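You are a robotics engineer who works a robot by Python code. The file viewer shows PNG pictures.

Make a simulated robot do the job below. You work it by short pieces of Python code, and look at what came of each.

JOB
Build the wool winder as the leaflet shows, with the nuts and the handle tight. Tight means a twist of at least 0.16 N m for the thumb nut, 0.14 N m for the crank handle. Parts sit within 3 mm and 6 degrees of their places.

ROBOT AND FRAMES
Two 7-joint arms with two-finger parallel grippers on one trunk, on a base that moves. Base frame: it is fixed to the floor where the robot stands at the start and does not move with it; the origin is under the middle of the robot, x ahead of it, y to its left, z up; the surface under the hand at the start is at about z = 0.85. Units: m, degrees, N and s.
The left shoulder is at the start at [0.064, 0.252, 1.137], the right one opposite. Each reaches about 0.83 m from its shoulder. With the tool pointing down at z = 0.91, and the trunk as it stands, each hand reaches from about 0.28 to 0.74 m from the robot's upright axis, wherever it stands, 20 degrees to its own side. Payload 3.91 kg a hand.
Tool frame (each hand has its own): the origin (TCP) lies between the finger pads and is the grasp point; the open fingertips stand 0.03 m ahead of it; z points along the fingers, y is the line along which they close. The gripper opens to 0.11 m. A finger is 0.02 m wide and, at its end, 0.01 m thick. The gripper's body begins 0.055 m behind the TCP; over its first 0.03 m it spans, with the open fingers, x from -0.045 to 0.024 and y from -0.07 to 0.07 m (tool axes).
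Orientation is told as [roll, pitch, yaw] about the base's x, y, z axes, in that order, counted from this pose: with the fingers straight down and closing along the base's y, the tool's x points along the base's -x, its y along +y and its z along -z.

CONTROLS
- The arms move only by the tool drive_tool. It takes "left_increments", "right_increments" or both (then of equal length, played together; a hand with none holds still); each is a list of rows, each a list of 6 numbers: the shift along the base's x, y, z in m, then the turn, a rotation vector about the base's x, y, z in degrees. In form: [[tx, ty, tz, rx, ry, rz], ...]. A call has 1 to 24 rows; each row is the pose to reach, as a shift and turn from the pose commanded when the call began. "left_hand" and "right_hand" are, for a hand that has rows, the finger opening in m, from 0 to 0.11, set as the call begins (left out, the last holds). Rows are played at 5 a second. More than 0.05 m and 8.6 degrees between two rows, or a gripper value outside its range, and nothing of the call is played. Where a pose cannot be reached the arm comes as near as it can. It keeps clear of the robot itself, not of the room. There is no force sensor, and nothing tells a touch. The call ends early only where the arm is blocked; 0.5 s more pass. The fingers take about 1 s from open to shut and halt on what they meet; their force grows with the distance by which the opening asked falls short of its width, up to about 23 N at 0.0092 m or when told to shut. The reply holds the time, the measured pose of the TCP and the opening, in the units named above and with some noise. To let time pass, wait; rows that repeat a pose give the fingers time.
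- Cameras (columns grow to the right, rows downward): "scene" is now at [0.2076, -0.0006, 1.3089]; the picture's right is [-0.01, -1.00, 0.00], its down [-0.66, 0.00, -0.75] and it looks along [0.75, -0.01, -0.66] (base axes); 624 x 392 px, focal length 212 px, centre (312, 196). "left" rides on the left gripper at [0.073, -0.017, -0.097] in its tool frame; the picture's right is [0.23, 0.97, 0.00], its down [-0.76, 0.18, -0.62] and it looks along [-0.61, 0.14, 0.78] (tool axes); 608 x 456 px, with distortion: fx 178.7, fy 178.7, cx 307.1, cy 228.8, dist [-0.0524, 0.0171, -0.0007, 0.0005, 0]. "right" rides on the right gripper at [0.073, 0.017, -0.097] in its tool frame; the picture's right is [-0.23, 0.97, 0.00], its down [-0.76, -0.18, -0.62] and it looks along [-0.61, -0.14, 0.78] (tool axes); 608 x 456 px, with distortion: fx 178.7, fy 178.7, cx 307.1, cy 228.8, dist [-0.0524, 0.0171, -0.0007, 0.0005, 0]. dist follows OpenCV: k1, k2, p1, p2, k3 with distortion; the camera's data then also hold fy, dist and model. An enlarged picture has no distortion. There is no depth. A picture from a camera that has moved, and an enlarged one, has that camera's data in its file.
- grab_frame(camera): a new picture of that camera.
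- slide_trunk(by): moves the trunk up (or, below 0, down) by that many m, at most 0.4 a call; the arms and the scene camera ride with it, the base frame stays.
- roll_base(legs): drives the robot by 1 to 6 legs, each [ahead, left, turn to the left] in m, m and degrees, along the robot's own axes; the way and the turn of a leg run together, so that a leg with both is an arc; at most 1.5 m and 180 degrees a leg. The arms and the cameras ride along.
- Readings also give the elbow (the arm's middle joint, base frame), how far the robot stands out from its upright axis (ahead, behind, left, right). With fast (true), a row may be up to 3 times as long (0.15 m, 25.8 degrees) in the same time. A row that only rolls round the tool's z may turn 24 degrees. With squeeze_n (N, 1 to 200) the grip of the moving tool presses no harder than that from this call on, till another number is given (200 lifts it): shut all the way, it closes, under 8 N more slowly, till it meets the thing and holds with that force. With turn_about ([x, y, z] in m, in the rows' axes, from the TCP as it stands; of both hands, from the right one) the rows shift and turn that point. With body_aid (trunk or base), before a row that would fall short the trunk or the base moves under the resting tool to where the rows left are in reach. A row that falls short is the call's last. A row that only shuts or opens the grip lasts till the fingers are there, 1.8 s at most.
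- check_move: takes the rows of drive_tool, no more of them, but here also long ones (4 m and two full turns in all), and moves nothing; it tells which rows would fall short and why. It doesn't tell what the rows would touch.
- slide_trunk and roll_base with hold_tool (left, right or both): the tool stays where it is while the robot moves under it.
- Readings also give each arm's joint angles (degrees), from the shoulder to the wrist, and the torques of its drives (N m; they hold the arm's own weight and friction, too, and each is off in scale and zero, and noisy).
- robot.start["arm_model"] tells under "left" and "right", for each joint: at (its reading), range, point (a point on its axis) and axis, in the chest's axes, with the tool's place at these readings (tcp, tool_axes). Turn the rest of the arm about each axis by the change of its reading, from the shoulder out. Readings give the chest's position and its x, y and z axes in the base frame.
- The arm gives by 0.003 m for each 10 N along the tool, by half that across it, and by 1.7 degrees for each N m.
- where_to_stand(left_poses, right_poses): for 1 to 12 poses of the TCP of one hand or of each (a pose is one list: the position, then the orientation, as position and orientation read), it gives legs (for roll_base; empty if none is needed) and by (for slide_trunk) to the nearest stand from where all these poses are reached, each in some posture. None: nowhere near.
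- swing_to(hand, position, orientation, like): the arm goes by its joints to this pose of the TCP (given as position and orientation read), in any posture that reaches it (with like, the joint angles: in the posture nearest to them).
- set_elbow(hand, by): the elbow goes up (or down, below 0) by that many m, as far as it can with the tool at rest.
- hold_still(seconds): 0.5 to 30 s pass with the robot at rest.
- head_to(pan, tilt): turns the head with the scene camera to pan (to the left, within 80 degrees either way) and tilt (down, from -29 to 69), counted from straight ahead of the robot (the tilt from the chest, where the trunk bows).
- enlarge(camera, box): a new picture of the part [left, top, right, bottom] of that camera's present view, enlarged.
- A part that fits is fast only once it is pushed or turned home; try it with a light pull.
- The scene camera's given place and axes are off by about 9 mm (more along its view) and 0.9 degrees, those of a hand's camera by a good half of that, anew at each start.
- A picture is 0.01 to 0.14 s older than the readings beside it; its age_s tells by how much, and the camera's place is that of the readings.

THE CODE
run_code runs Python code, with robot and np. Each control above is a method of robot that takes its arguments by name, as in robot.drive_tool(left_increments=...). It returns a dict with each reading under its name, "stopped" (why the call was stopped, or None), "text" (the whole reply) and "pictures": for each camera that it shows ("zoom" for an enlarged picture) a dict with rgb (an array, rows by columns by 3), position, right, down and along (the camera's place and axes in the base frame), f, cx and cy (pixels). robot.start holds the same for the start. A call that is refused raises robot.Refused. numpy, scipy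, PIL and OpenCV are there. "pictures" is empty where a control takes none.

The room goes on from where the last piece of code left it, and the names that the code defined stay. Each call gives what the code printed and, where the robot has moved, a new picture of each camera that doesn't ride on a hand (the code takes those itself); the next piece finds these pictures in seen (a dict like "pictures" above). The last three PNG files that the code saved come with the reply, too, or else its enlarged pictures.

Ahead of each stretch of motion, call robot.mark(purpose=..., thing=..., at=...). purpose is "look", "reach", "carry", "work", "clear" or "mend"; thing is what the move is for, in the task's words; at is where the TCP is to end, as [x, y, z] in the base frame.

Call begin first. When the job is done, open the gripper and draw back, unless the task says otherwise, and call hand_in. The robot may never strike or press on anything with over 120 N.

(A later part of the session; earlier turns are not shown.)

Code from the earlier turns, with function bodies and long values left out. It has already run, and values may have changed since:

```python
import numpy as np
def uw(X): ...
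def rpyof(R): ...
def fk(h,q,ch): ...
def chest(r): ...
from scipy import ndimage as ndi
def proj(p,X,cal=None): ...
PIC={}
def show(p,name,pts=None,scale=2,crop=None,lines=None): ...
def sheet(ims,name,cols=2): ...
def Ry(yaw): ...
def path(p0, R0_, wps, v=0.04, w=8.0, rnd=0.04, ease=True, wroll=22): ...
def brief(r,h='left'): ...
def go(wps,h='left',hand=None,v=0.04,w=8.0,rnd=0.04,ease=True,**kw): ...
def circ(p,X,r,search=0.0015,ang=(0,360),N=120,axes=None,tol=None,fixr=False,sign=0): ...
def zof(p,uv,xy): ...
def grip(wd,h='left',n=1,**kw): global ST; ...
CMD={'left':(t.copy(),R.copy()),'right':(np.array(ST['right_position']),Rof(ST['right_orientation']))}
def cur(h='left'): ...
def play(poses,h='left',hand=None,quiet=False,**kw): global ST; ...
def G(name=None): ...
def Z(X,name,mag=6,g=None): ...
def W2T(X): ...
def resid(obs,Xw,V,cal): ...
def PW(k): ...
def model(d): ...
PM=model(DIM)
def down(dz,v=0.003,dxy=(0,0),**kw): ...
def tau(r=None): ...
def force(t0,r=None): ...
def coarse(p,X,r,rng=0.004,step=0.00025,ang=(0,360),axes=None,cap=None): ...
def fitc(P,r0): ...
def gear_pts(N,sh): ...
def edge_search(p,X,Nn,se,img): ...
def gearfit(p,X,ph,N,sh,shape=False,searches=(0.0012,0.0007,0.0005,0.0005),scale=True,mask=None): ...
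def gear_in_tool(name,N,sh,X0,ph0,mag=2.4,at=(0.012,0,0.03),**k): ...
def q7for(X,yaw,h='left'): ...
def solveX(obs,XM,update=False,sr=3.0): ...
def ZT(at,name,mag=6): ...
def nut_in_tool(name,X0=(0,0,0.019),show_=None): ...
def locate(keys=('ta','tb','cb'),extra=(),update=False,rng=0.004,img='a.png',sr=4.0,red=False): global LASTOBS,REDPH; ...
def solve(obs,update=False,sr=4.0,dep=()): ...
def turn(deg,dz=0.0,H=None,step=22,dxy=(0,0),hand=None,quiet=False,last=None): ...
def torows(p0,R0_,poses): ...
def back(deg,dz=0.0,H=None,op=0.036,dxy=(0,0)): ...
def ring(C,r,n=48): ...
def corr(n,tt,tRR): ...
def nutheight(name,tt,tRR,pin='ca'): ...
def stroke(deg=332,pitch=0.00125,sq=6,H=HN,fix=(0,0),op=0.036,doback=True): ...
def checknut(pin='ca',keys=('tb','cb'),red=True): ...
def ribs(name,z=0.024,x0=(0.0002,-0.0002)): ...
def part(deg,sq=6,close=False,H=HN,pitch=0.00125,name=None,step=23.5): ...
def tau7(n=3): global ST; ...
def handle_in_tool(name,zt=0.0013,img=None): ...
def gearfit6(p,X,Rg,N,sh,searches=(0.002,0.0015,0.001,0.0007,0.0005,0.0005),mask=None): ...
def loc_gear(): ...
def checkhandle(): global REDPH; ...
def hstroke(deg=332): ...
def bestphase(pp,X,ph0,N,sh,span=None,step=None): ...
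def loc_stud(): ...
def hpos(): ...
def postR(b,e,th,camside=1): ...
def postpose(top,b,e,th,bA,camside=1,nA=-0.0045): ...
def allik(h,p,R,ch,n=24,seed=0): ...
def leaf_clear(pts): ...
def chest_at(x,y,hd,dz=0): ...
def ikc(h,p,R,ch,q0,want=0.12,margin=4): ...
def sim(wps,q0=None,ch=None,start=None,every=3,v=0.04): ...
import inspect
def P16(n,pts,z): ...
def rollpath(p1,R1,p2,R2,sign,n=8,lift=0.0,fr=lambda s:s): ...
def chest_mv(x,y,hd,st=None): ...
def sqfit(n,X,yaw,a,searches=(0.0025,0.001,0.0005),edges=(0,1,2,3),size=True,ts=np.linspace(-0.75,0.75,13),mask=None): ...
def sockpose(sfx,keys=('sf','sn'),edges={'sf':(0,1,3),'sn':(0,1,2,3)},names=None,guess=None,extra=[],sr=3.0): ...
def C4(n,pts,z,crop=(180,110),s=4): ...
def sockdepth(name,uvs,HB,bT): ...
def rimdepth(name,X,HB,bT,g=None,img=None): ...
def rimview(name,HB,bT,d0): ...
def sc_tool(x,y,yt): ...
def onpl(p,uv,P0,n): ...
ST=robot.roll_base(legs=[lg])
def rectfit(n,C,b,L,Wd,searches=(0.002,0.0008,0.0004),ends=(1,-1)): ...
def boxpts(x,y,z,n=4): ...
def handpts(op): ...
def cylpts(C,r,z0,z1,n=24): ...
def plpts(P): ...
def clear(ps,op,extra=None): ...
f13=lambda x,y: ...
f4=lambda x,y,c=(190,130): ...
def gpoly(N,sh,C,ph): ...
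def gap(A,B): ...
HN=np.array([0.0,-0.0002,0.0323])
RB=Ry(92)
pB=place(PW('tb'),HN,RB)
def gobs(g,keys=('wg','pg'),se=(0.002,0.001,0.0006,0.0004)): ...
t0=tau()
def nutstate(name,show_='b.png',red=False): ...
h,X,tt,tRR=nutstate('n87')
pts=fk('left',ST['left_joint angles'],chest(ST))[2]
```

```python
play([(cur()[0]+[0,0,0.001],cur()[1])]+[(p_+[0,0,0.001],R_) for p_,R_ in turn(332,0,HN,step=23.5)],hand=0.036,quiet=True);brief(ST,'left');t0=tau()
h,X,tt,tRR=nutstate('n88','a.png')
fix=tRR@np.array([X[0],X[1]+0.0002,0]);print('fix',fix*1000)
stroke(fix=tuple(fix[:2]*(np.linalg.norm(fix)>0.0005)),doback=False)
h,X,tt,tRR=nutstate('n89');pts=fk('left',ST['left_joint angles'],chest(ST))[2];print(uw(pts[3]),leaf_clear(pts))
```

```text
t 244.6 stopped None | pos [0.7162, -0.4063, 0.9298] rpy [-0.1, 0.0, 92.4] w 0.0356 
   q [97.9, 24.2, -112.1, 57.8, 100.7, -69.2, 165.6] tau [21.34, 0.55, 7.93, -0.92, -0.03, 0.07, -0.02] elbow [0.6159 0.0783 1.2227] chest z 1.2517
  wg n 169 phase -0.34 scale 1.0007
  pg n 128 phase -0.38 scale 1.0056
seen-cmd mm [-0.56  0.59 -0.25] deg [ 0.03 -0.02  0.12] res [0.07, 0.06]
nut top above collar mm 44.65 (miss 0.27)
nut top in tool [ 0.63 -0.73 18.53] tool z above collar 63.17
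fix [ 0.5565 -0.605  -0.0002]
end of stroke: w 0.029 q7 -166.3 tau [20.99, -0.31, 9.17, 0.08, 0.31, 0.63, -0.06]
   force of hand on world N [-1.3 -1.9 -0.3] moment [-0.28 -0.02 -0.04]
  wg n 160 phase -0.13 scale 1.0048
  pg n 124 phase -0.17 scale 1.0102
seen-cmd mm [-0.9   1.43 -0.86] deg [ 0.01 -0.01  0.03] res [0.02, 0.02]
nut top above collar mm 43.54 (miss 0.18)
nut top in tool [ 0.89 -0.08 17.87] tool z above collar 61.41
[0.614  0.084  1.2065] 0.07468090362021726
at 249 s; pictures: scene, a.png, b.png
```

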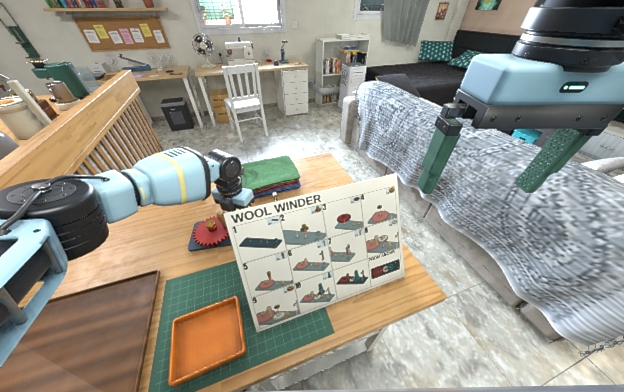

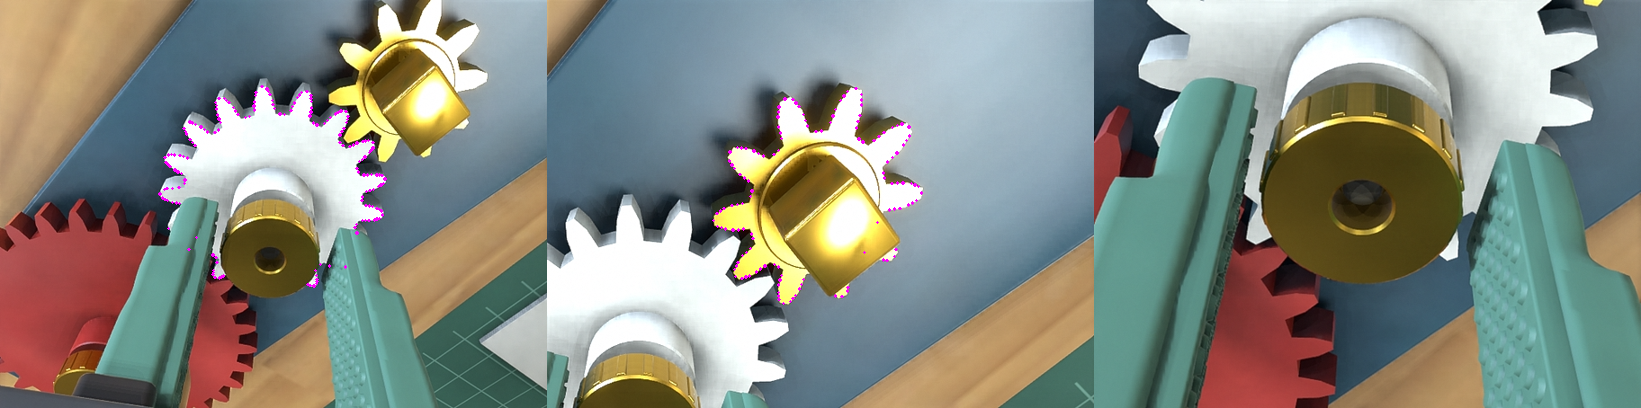

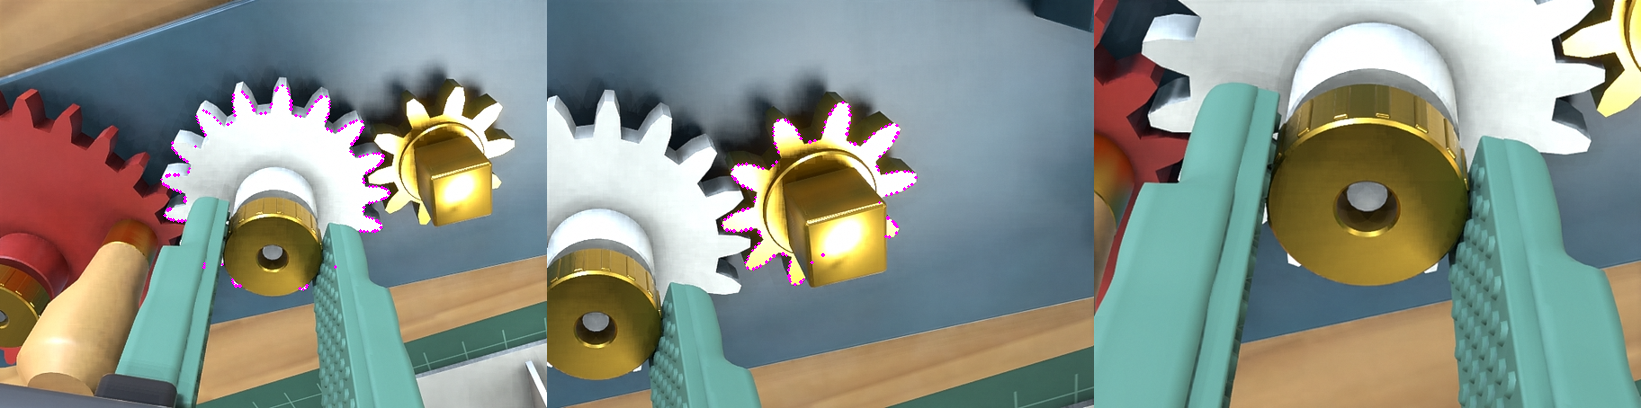

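```python
def windback(deg=332,up=0.0,fix=(0,0)):
    play([cur()]+turn(deg,-up,HN,step=23.5,dxy=fix),hand=0.036,quiet=True);brief(ST,'left')
windback(up=0.001);t0=tau()
h,X,tt,tRR=nutstate('n90','a.png')
fix=tRR@np.array([X[0]-0.0002,X[1]+0.0002,0]);print('fix',fix*1000)
stroke(fix=tuple(fix[:2]*(np.linalg.norm(fix)>0.0005)),doback=False)
h,X,tt,tRR=nutstate('n91');pts=fk('left',ST['left_joint angles'],chest(ST))[2];print(uw(pts[3]),leaf_clear(pts))
```

```text
t 252.9 stopped None | pos [0.7164, -0.4059, 0.9297] rpy [0.0, 0.1, 92.3] w 0.0359 
   q [97.9, 24.2, -111.9, 57.5, 100.8, -69.3, 165.3] tau [21.39, 0.93, 8.09, -0.95, 0.02, -0.01, -0.02] elbow [0.6114 0.0781 1.2212] chest z 1.2527
  wg n 169 phase -0.23 scale 1.0036
  pg n 130 phase -0.25 scale 1.0087
seen-cmd mm [-0.65  0.51 -0.77] deg [ 0.02 -0.01  0.07] res [0.04, 0.04]
nut top above collar mm 43.55 (miss 0.17)
nut top in tool [-0.08 -0.29 18.95] tool z above collar 62.5
fix [0.0783 0.2877 0.0001]
end of stroke: w 0.0291 q7 -166.4 tau [20.91, -0.46, 9.01, -0.27, 0.17, 0.97, -0.06]
   force of hand on world N [ 0.4 -4.1 -2.3] moment [-0.19 -0.03 -0.04]
  wg n 165 phase -0.27 scale 1.0023
  pg n 126 phase -0.34 scale 1.0067
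seen-cmd mm [-1.08  1.58 -0.37] deg [ 0.04 -0.02  0.08] res [0.05, 0.05]
nut top above collar mm 42.40 (miss 0.09)
nut top in tool [ 1.11 -0.15 19.35] tool z above collar 61.75
[0.6132 0.0847 1.2026] 0.07419107990697626
at 257 s; pictures: scene, a.png, b.png
```

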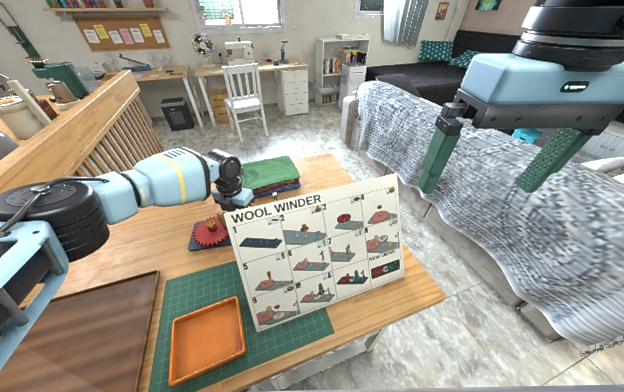

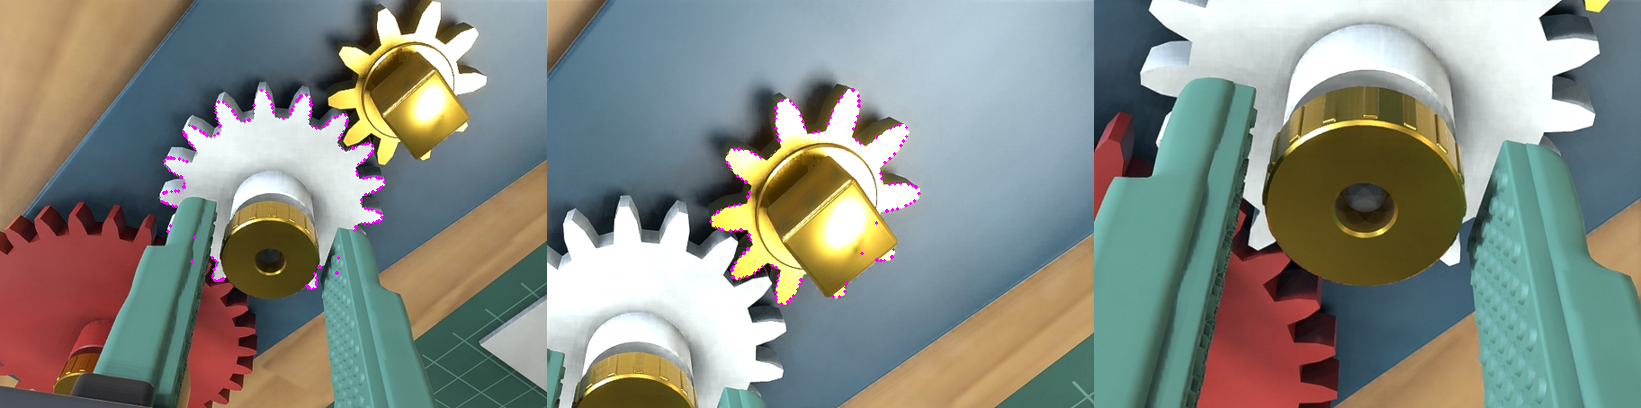

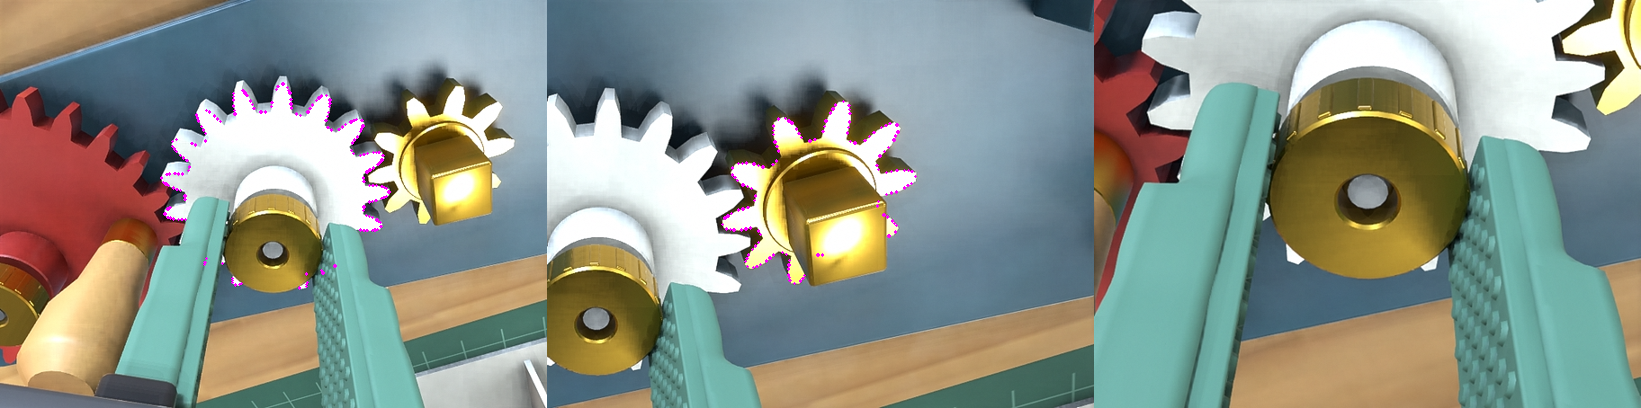

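```python
windback(up=0.0);t0=tau()
h,X,tt,tRR=nutstate('n92','a.png')
fix=tRR@np.array([X[0]-0.0002,X[1]+0.0002,0]);print('fix',fix*1000)
stroke(deg=316,fix=tuple(fix[:2]*(np.linalg.norm(fix)>0.0005)),doback=False)
h,X,tt,tRR=nutstate('n93');pts=fk('left',ST['left_joint angles'],chest(ST))[2];print(uw(pts[3]),leaf_clear(pts))
```

```text
t 261.2 stopped None | pos [0.7158, -0.4069, 0.9286] rpy [0.2, 0.1, 92.4] w 0.0359 
   q [97.9, 24.1, -111.6, 57.4, 100.6, -69.5, 165.5] tau [20.44, 0.91, 7.51, -0.98, -0.05, 0.08, -0.01] elbow [0.6143 0.077  1.2193] chest z 1.2522
  wg n 172 phase -0.24 scale 1.0005
  pg n 127 phase -0.33 scale 1.003
seen-cmd mm [-0.72  0.17 -0.22] deg [ 0.03 -0.01  0.08] res [0.05, 0.04]
nut top above collar mm 42.50 (miss 0.07)
nut top in tool [-0.42 -0.38 19.41] tool z above collar 61.91
fix [0.1542 0.6211 0.0003]
end of stroke: w 0.0278 q7 -150.2 tau [19.17, 1.48, 7.33, -0.09, 0.05, -0.72, -0.06]
   force of hand on world N [-3.2  3.8  1. ] moment [-0.01 -0.24 -0.06]
  wg n 167 phase -0.16 scale 1.0045
  pg n 117 phase -0.13 scale 1.01
seen-cmd mm [-0.31 -0.26 -0.77] deg [ 0.01 -0.01  0.02] res [0.01, 0.01]
nut top above collar mm 41.05 (miss 0.05)
nut top in tool [-0.46 -0.1  19.2 ] tool z above collar 60.26
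[0.6135 0.0852 1.2033] 0.07428223366202924
at 265 s; pictures: scene, a.png, b.png
```

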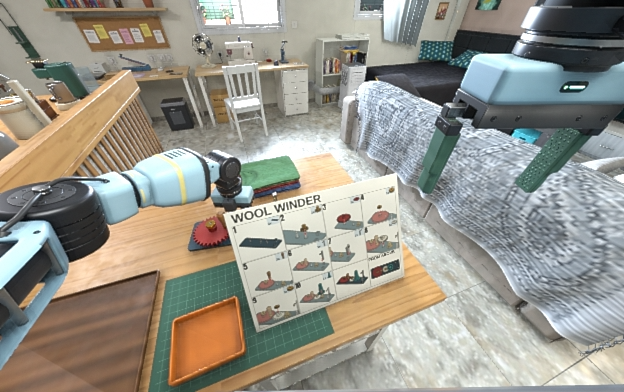

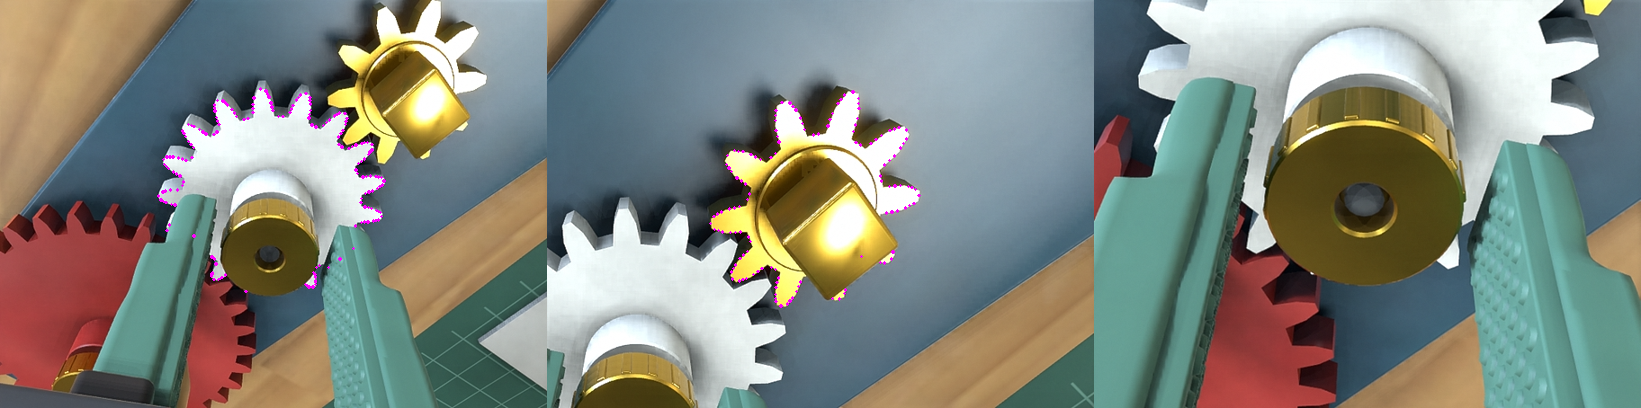

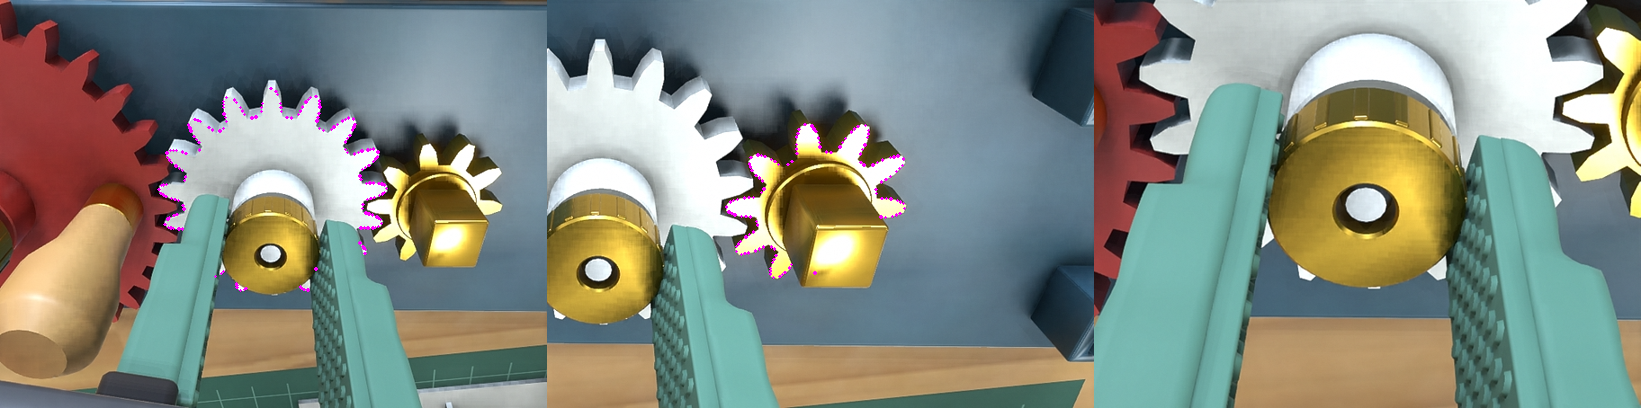

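```python
def ribshift(n1,n2):
    a=ribs(n1,0.0235,(-0.0003,-0.0002)).mean(0);b=ribs(n2,0.0235,(-0.0003,-0.0002)).mean(0);a=a-ndi.gaussian_filter1d(a,30);b=b-ndi.gaussian_filter1d(b,30)
    sc=[np.dot(a[100:-100],np.roll(b,-k)[100:-100]) for k in range(-45,46)];return (np.argmax(sc)-45)*0.25
sheet([show(n,None,scale=2,crop=(150,70,460,330)) for n in ('n92','n93')],'a.png')
part(17,sq=8,name='n94');sheet([show(n,None,scale=2,crop=(150,70,460,330)) for n in ('n92','n93','n94')],'a.png',3)
```

```text
w 0.0278 q7 -167.0 yaw-cmd 0.2 tau [19.89, 1.39, 7.74, -0.36, -0.01, -0.58, 0.01]
   force of hand on world N [-2.5  2.9  1.8] moment [ 0.04 -0.22  0.01]
at 266 s; pictures: scene, a.png
```

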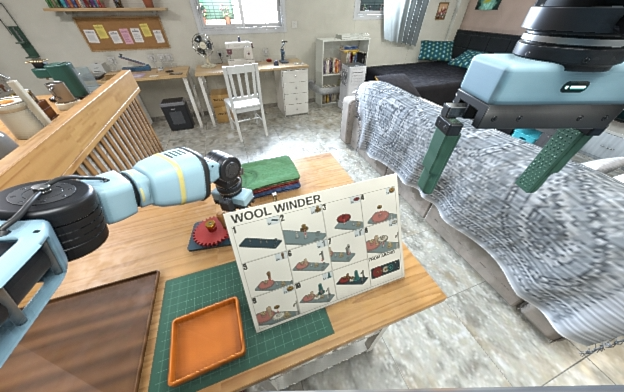

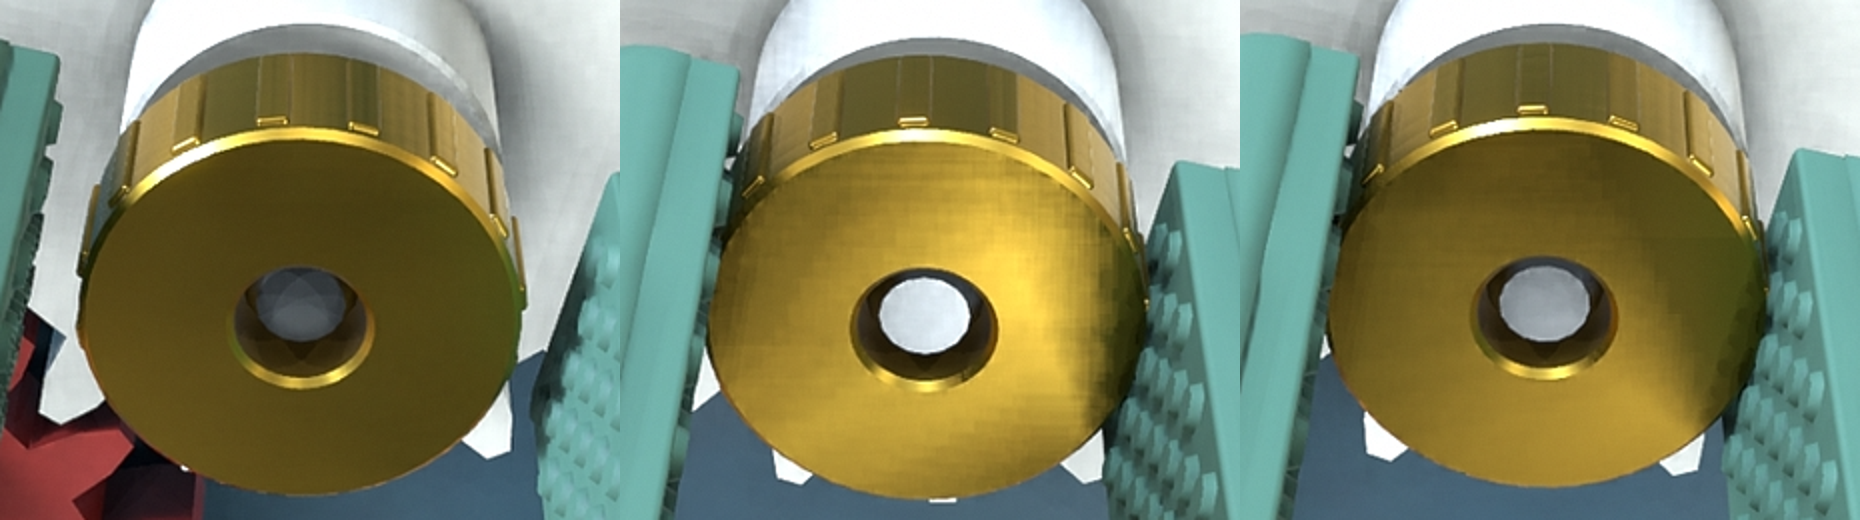

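```python
windback(280,up=0.0);t0=tau();ZT([0,0,0.019],'n95')
part(140,sq=6,close=True,name='n96')
sheet([show(n,None,scale=2,crop=(150,70,460,330)) for n in ('n95','n96')],'a.png',2)
```

```text
t 269.4 stopped None | pos [0.7162, -0.4046, 0.9264] rpy [0.1, 0.0, 39.3] w 0.0359 
   q [95.9, 24.8, -107.8, 57.4, 97.4, -71.2, 112.5] tau [20.38, 0.38, 8.25, -1.06, 0.02, 0.0, 0.04] elbow [0.6135 0.0803 1.2148] chest z 1.2511
w 0.0287 q7 -27.3 yaw-cmd 0.3 tau [20.94, 0.57, 8.05, -0.67, 0.06, 0.06, -0.08]
   force of hand on world N [-0.5  0.7  0.6] moment [-0.17 -0.04 -0.12]
at 272 s; pictures: scene, a.png
```

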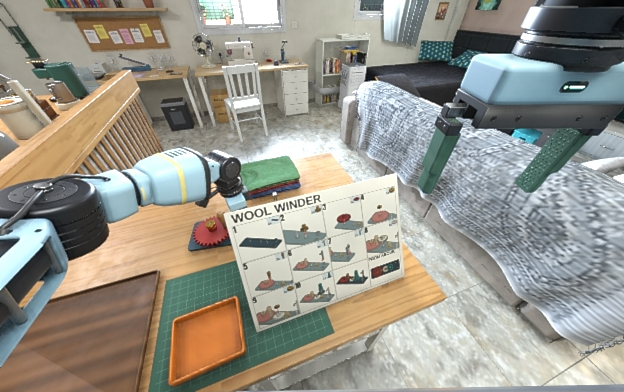

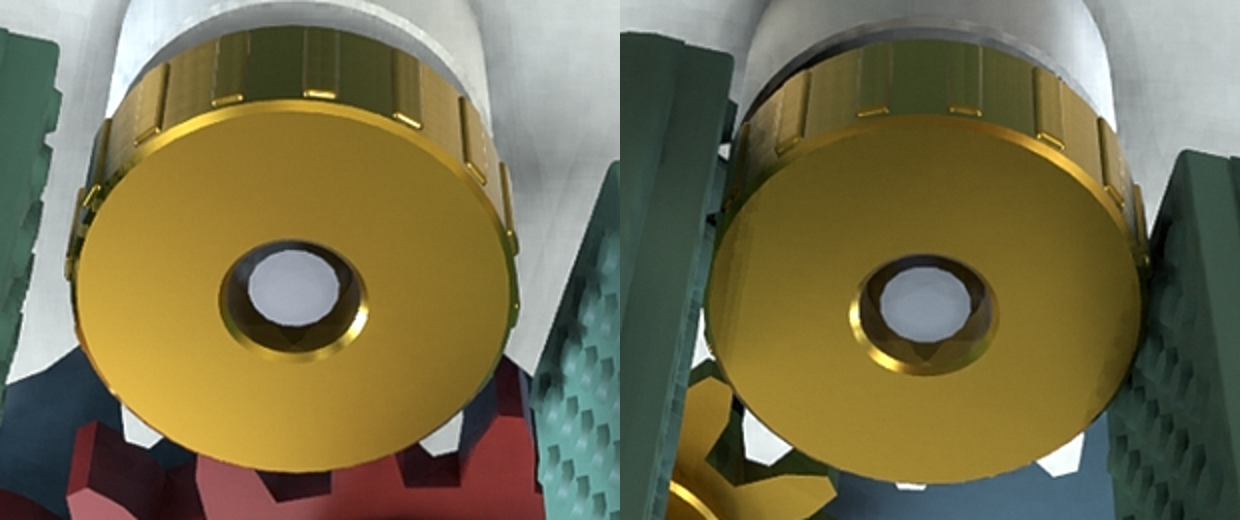

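```python
part(34,sq=6,name='n97')
sheet([show(n,None,scale=2,crop=(150,70,460,330)) for n in ('n96','n97')],'a.png',2)
```

```text
w 0.029 q7 -61.4 yaw-cmd 0.2 tau [20.39, 1.18, 8.28, -0.64, -0.02, 0.15, -0.08]
   force of hand on world N [-0.2  1.1  0. ] moment [-0.31 -0.06 -0.13]
at 273 s; pictures: scene, a.png
```

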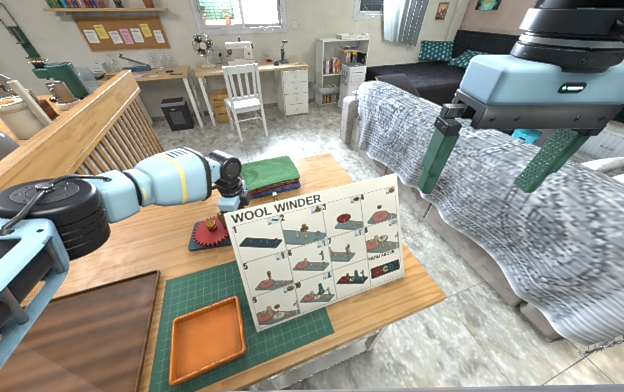

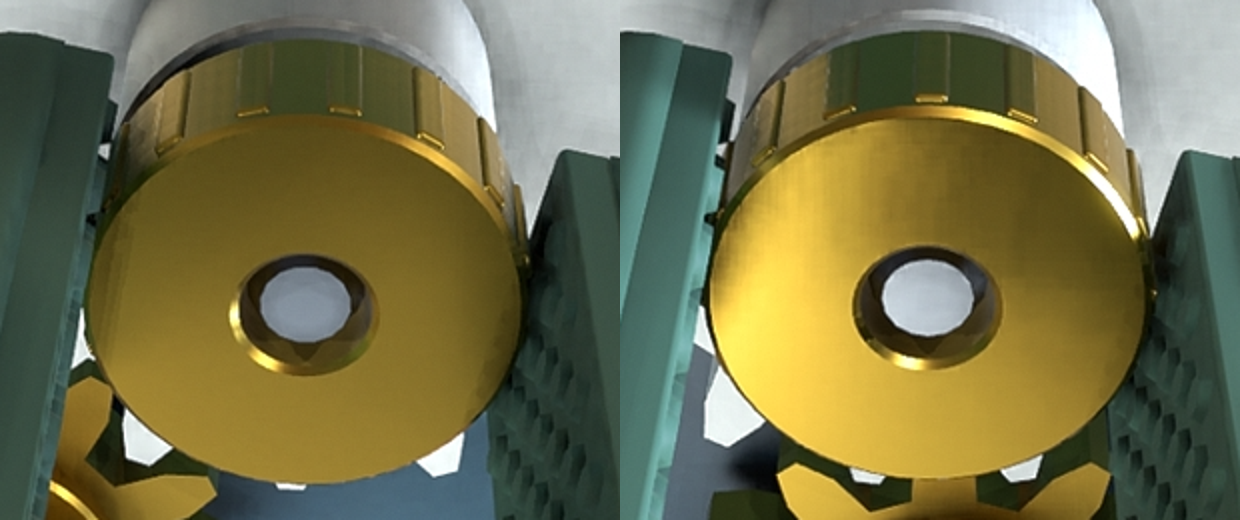

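```python
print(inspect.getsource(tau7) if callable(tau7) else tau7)
grip(0.0,squeeze_n=200);ZT([0,0,0.019],'n98')
part(12,sq=200,name='n99',step=6)
sheet([show(n,None,scale=2,crop=(150,70,460,330)) for n in ('n98','n99')],'a.png',2)
```

```text
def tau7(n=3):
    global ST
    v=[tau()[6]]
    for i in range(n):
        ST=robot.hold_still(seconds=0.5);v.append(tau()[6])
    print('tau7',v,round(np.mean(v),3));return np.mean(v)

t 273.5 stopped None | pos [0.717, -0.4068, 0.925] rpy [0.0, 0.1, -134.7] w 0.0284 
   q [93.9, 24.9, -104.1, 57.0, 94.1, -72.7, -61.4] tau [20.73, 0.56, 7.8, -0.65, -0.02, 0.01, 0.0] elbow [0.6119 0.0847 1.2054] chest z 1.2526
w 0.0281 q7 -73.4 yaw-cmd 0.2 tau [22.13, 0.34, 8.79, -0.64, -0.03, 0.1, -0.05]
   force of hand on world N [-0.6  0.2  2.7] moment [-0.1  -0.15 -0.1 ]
at 275 s; pictures: scene, a.png
```

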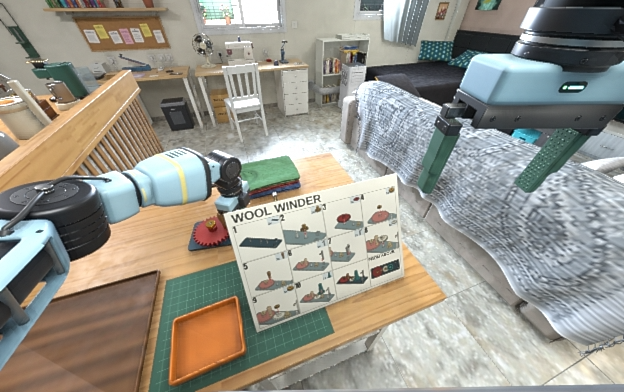

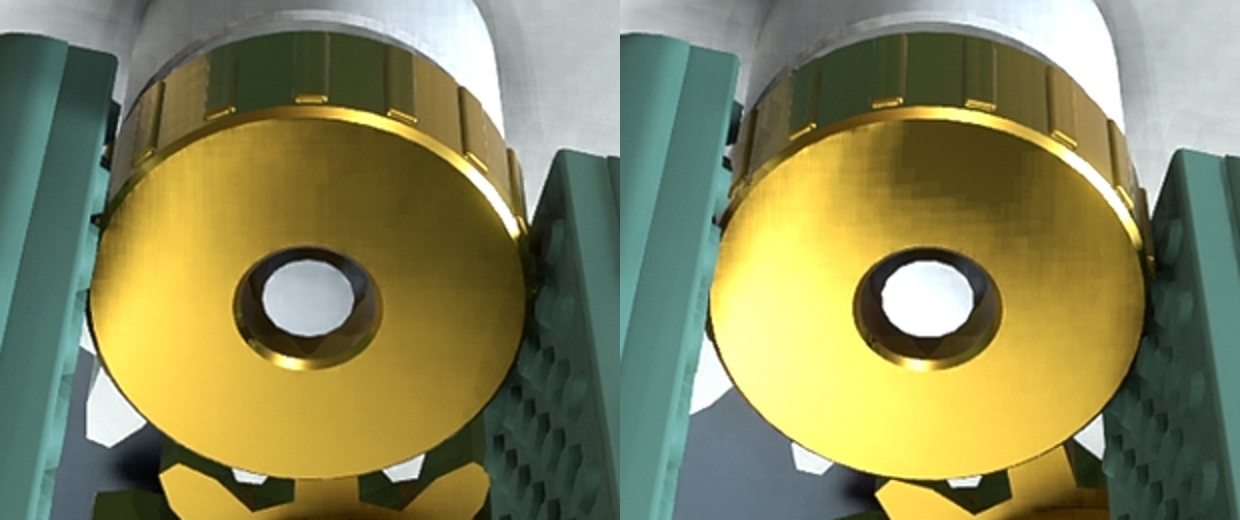

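```python
part(10,sq=200,name='n100',step=5)
sheet([show(n,None,scale=2,crop=(150,70,460,330)) for n in ('n99','n100')],'a.png',2)
```

```text
w 0.0278 q7 -82.9 yaw-cmd 0.7 tau [22.4, 0.67, 8.69, -0.24, -0.03, 0.15, -0.35]
   force of hand on world N [-0.8  1.2  3.1] moment [-0.32 -0.11 -0.39]
at 275 s; pictures: scene, a.png
```

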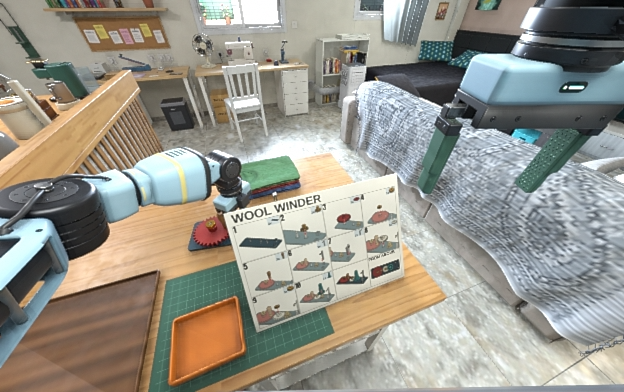

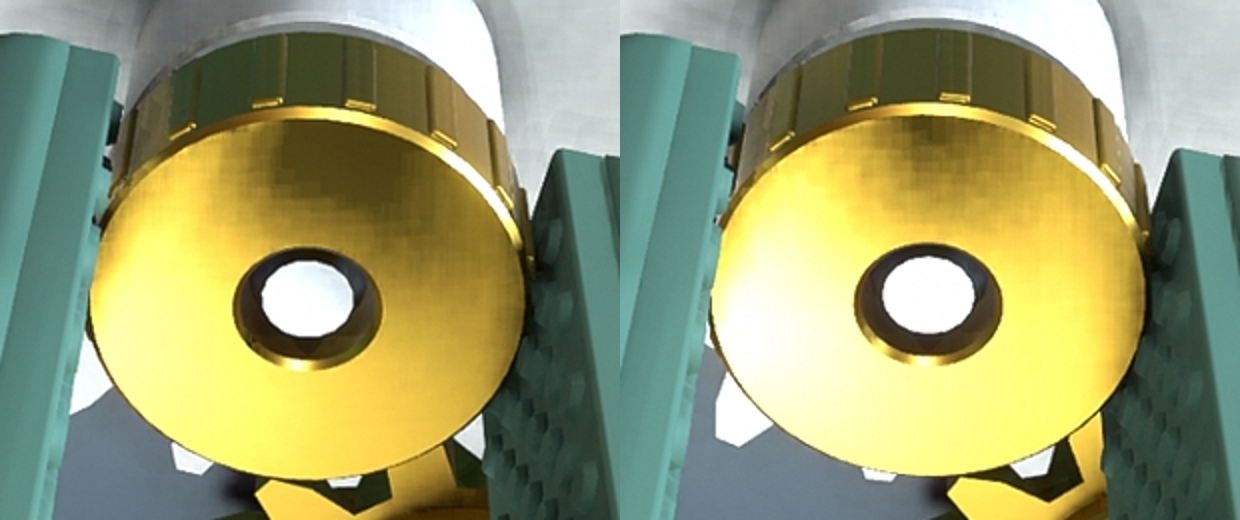

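```python
pc,Rc_=cur();Rup=Ry(rpyof(Rc_)[2]+15)
robot.mark(purpose='clear',thing='thumb nut',at=(pc+[0,0,0.075]).tolist())
play([cur()]+path(pc,Rc_,[(pc+[0,0,0.03],Rc_),(pc+[0,0,0.075],Rup)],0.03,rnd=0.02),hand=0.036)
g=G('g101');show(g,'a.png',scale=1.6)
obs,ims,F=gobs(g,('wg','pg','rg'),se=(0.003,0.0015,0.0007,0.0004));tt,tRR=solve(obs,sr=2)
sheet([show(n,None,scale=1.3) for n in ('cone40','conetop40','cone44')],'b.png',2)
```

```text
t 277.9 stopped None | pos [0.7172, -0.4062, 1.0014] rpy [0.2, 0.1, -142.0] w 0.0358 
   q [100.9, 27.7, -101.9, 62.7, 95.5, -79.6, -66.3] tau [20.6, 0.27, 8.97, -0.77, 0.01, 0.13, 0.0] elbow [0.6176 0.0962 1.2408] chest z 1.2521
   read-cmd mm [ 0.6 -0.2 -1. ]
  wg n 216 phase 0.02 scale 1.005
  pg n 127 phase 0.04 scale 1.0085
  rg n 281 phase -0.19 scale 0.9999
seen-cmd mm [-1.39 -0.91 -1.08] deg [-0.01  0.01  0.05] res [0.13, 0.07, 0.43]
at 278 s; pictures: scene, a.png, b.png
```

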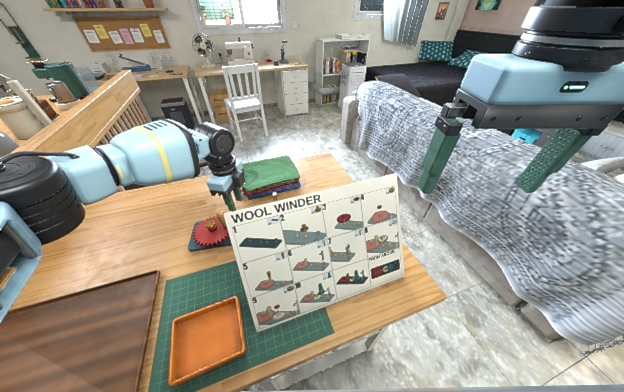

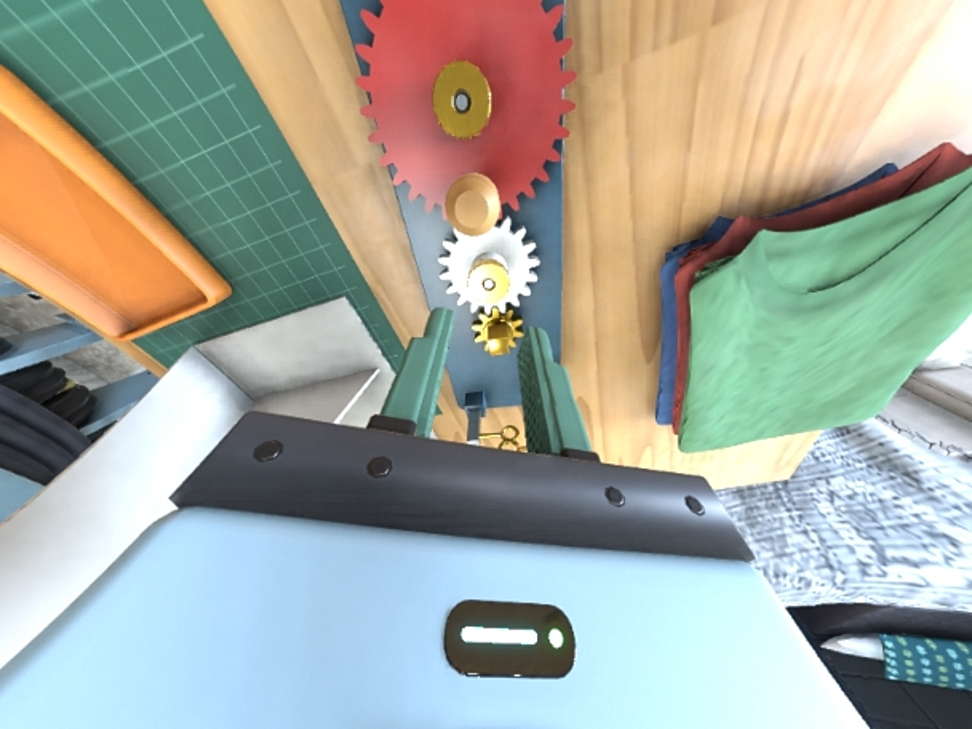

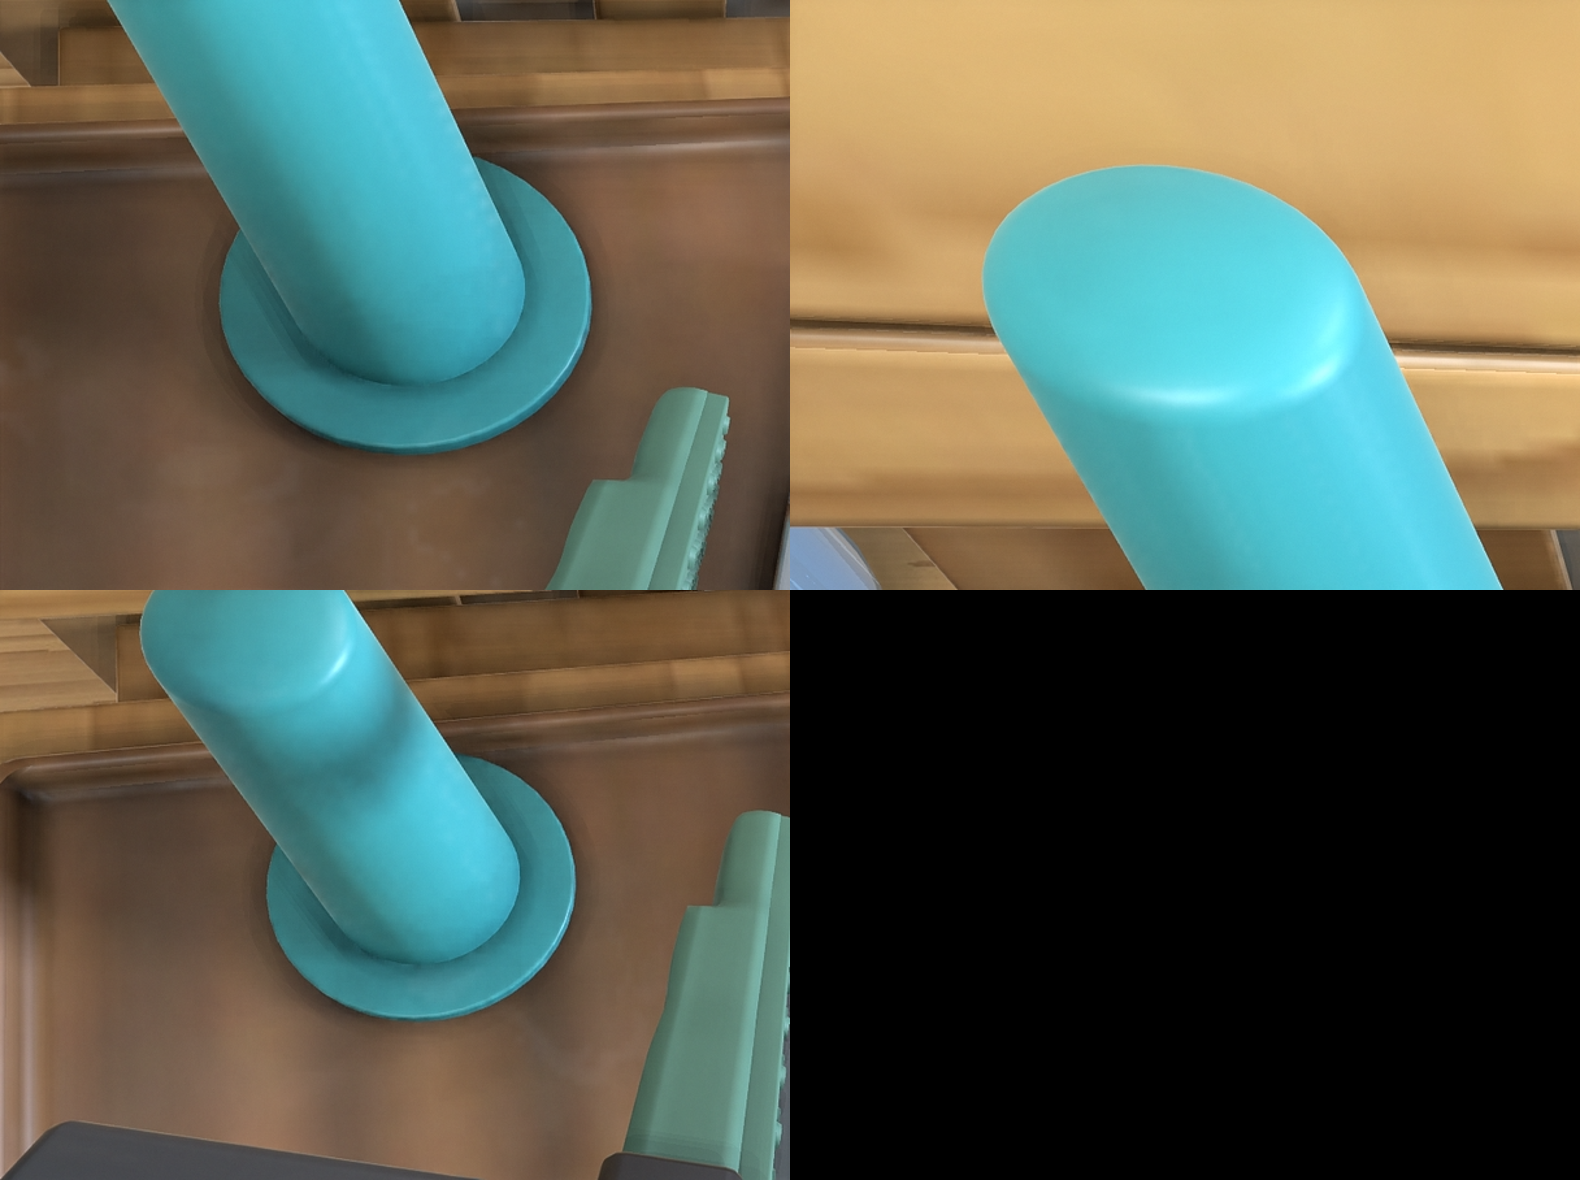

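```python
for n in ('cone40','cone44'):
    p=PIC[n];c=circ(p,coarse(p,np.array([0.677,0.262,0.860]),0.037,0.008,0.0005),0.037,search=0.001);print(n,c['X'],c['r'],c['frac'])
    c2=circ(p,c['X'],0.024,search=0.0015);print('  base',c2['X'],c2['r'],c2['frac'])
    if n=='cone40': CF=c['X'];i1=show(p,None,scale=1.4,pts=np.r_[c['pts'],c2['pts']])
p=PIC['conetop40'];print(zof(p,((1165-790)/1.3,285/1.3),CF))
z=zof(p,((1165-790)/1.3,285/1.3),CF)[0]
i2=show(p,None,scale=1.4,lines=[proj(p,ring(np.r_[CF[:2],z],0.0135)),proj(p,ring(np.r_[CF[:2],z-0.03],0.0165))])
# square of the pinion
p=Z(PW('cc')+[0,0,0.024],'sq101',6,g);pq=corr('sq101',tt,tRR)
L=[proj(pq,np.array([PW([PM['pg'][0]+sx*0.0083,PM['pg'][1]+sy*0.0083,zz]) for sx,sy in ((1,1),(1,-1),(-1,-1),(-1,1),(1,1))])) for zz in (0.014,0.035)]
i3=show(pq,None,scale=3,crop=(170,120,450,340),lines=L)
pq=PIC['n94'];n=[k for k in PIC if k.startswith('pg_G')][-2];print(n)
sheet([i1,i2,i3],'a.png',2)
```

```text
cone40 [0.6801 0.264  0.86  ] 0.03786698412151796 0.725
  base [0.6799 0.2651 0.86  ] 0.024394122058771898 0.5083333333333333
cone44 [0.6823 0.2605 0.86  ] 0.03811755165157786 0.5833333333333334
  base [0.6825 0.2616 0.86  ] 0.023897242177118527 0.5083333333333333
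(np.float64(0.9642842090342324), np.float64(0.0014893912303492226))
pg_G70
at 278 s; pictures: a.png
```

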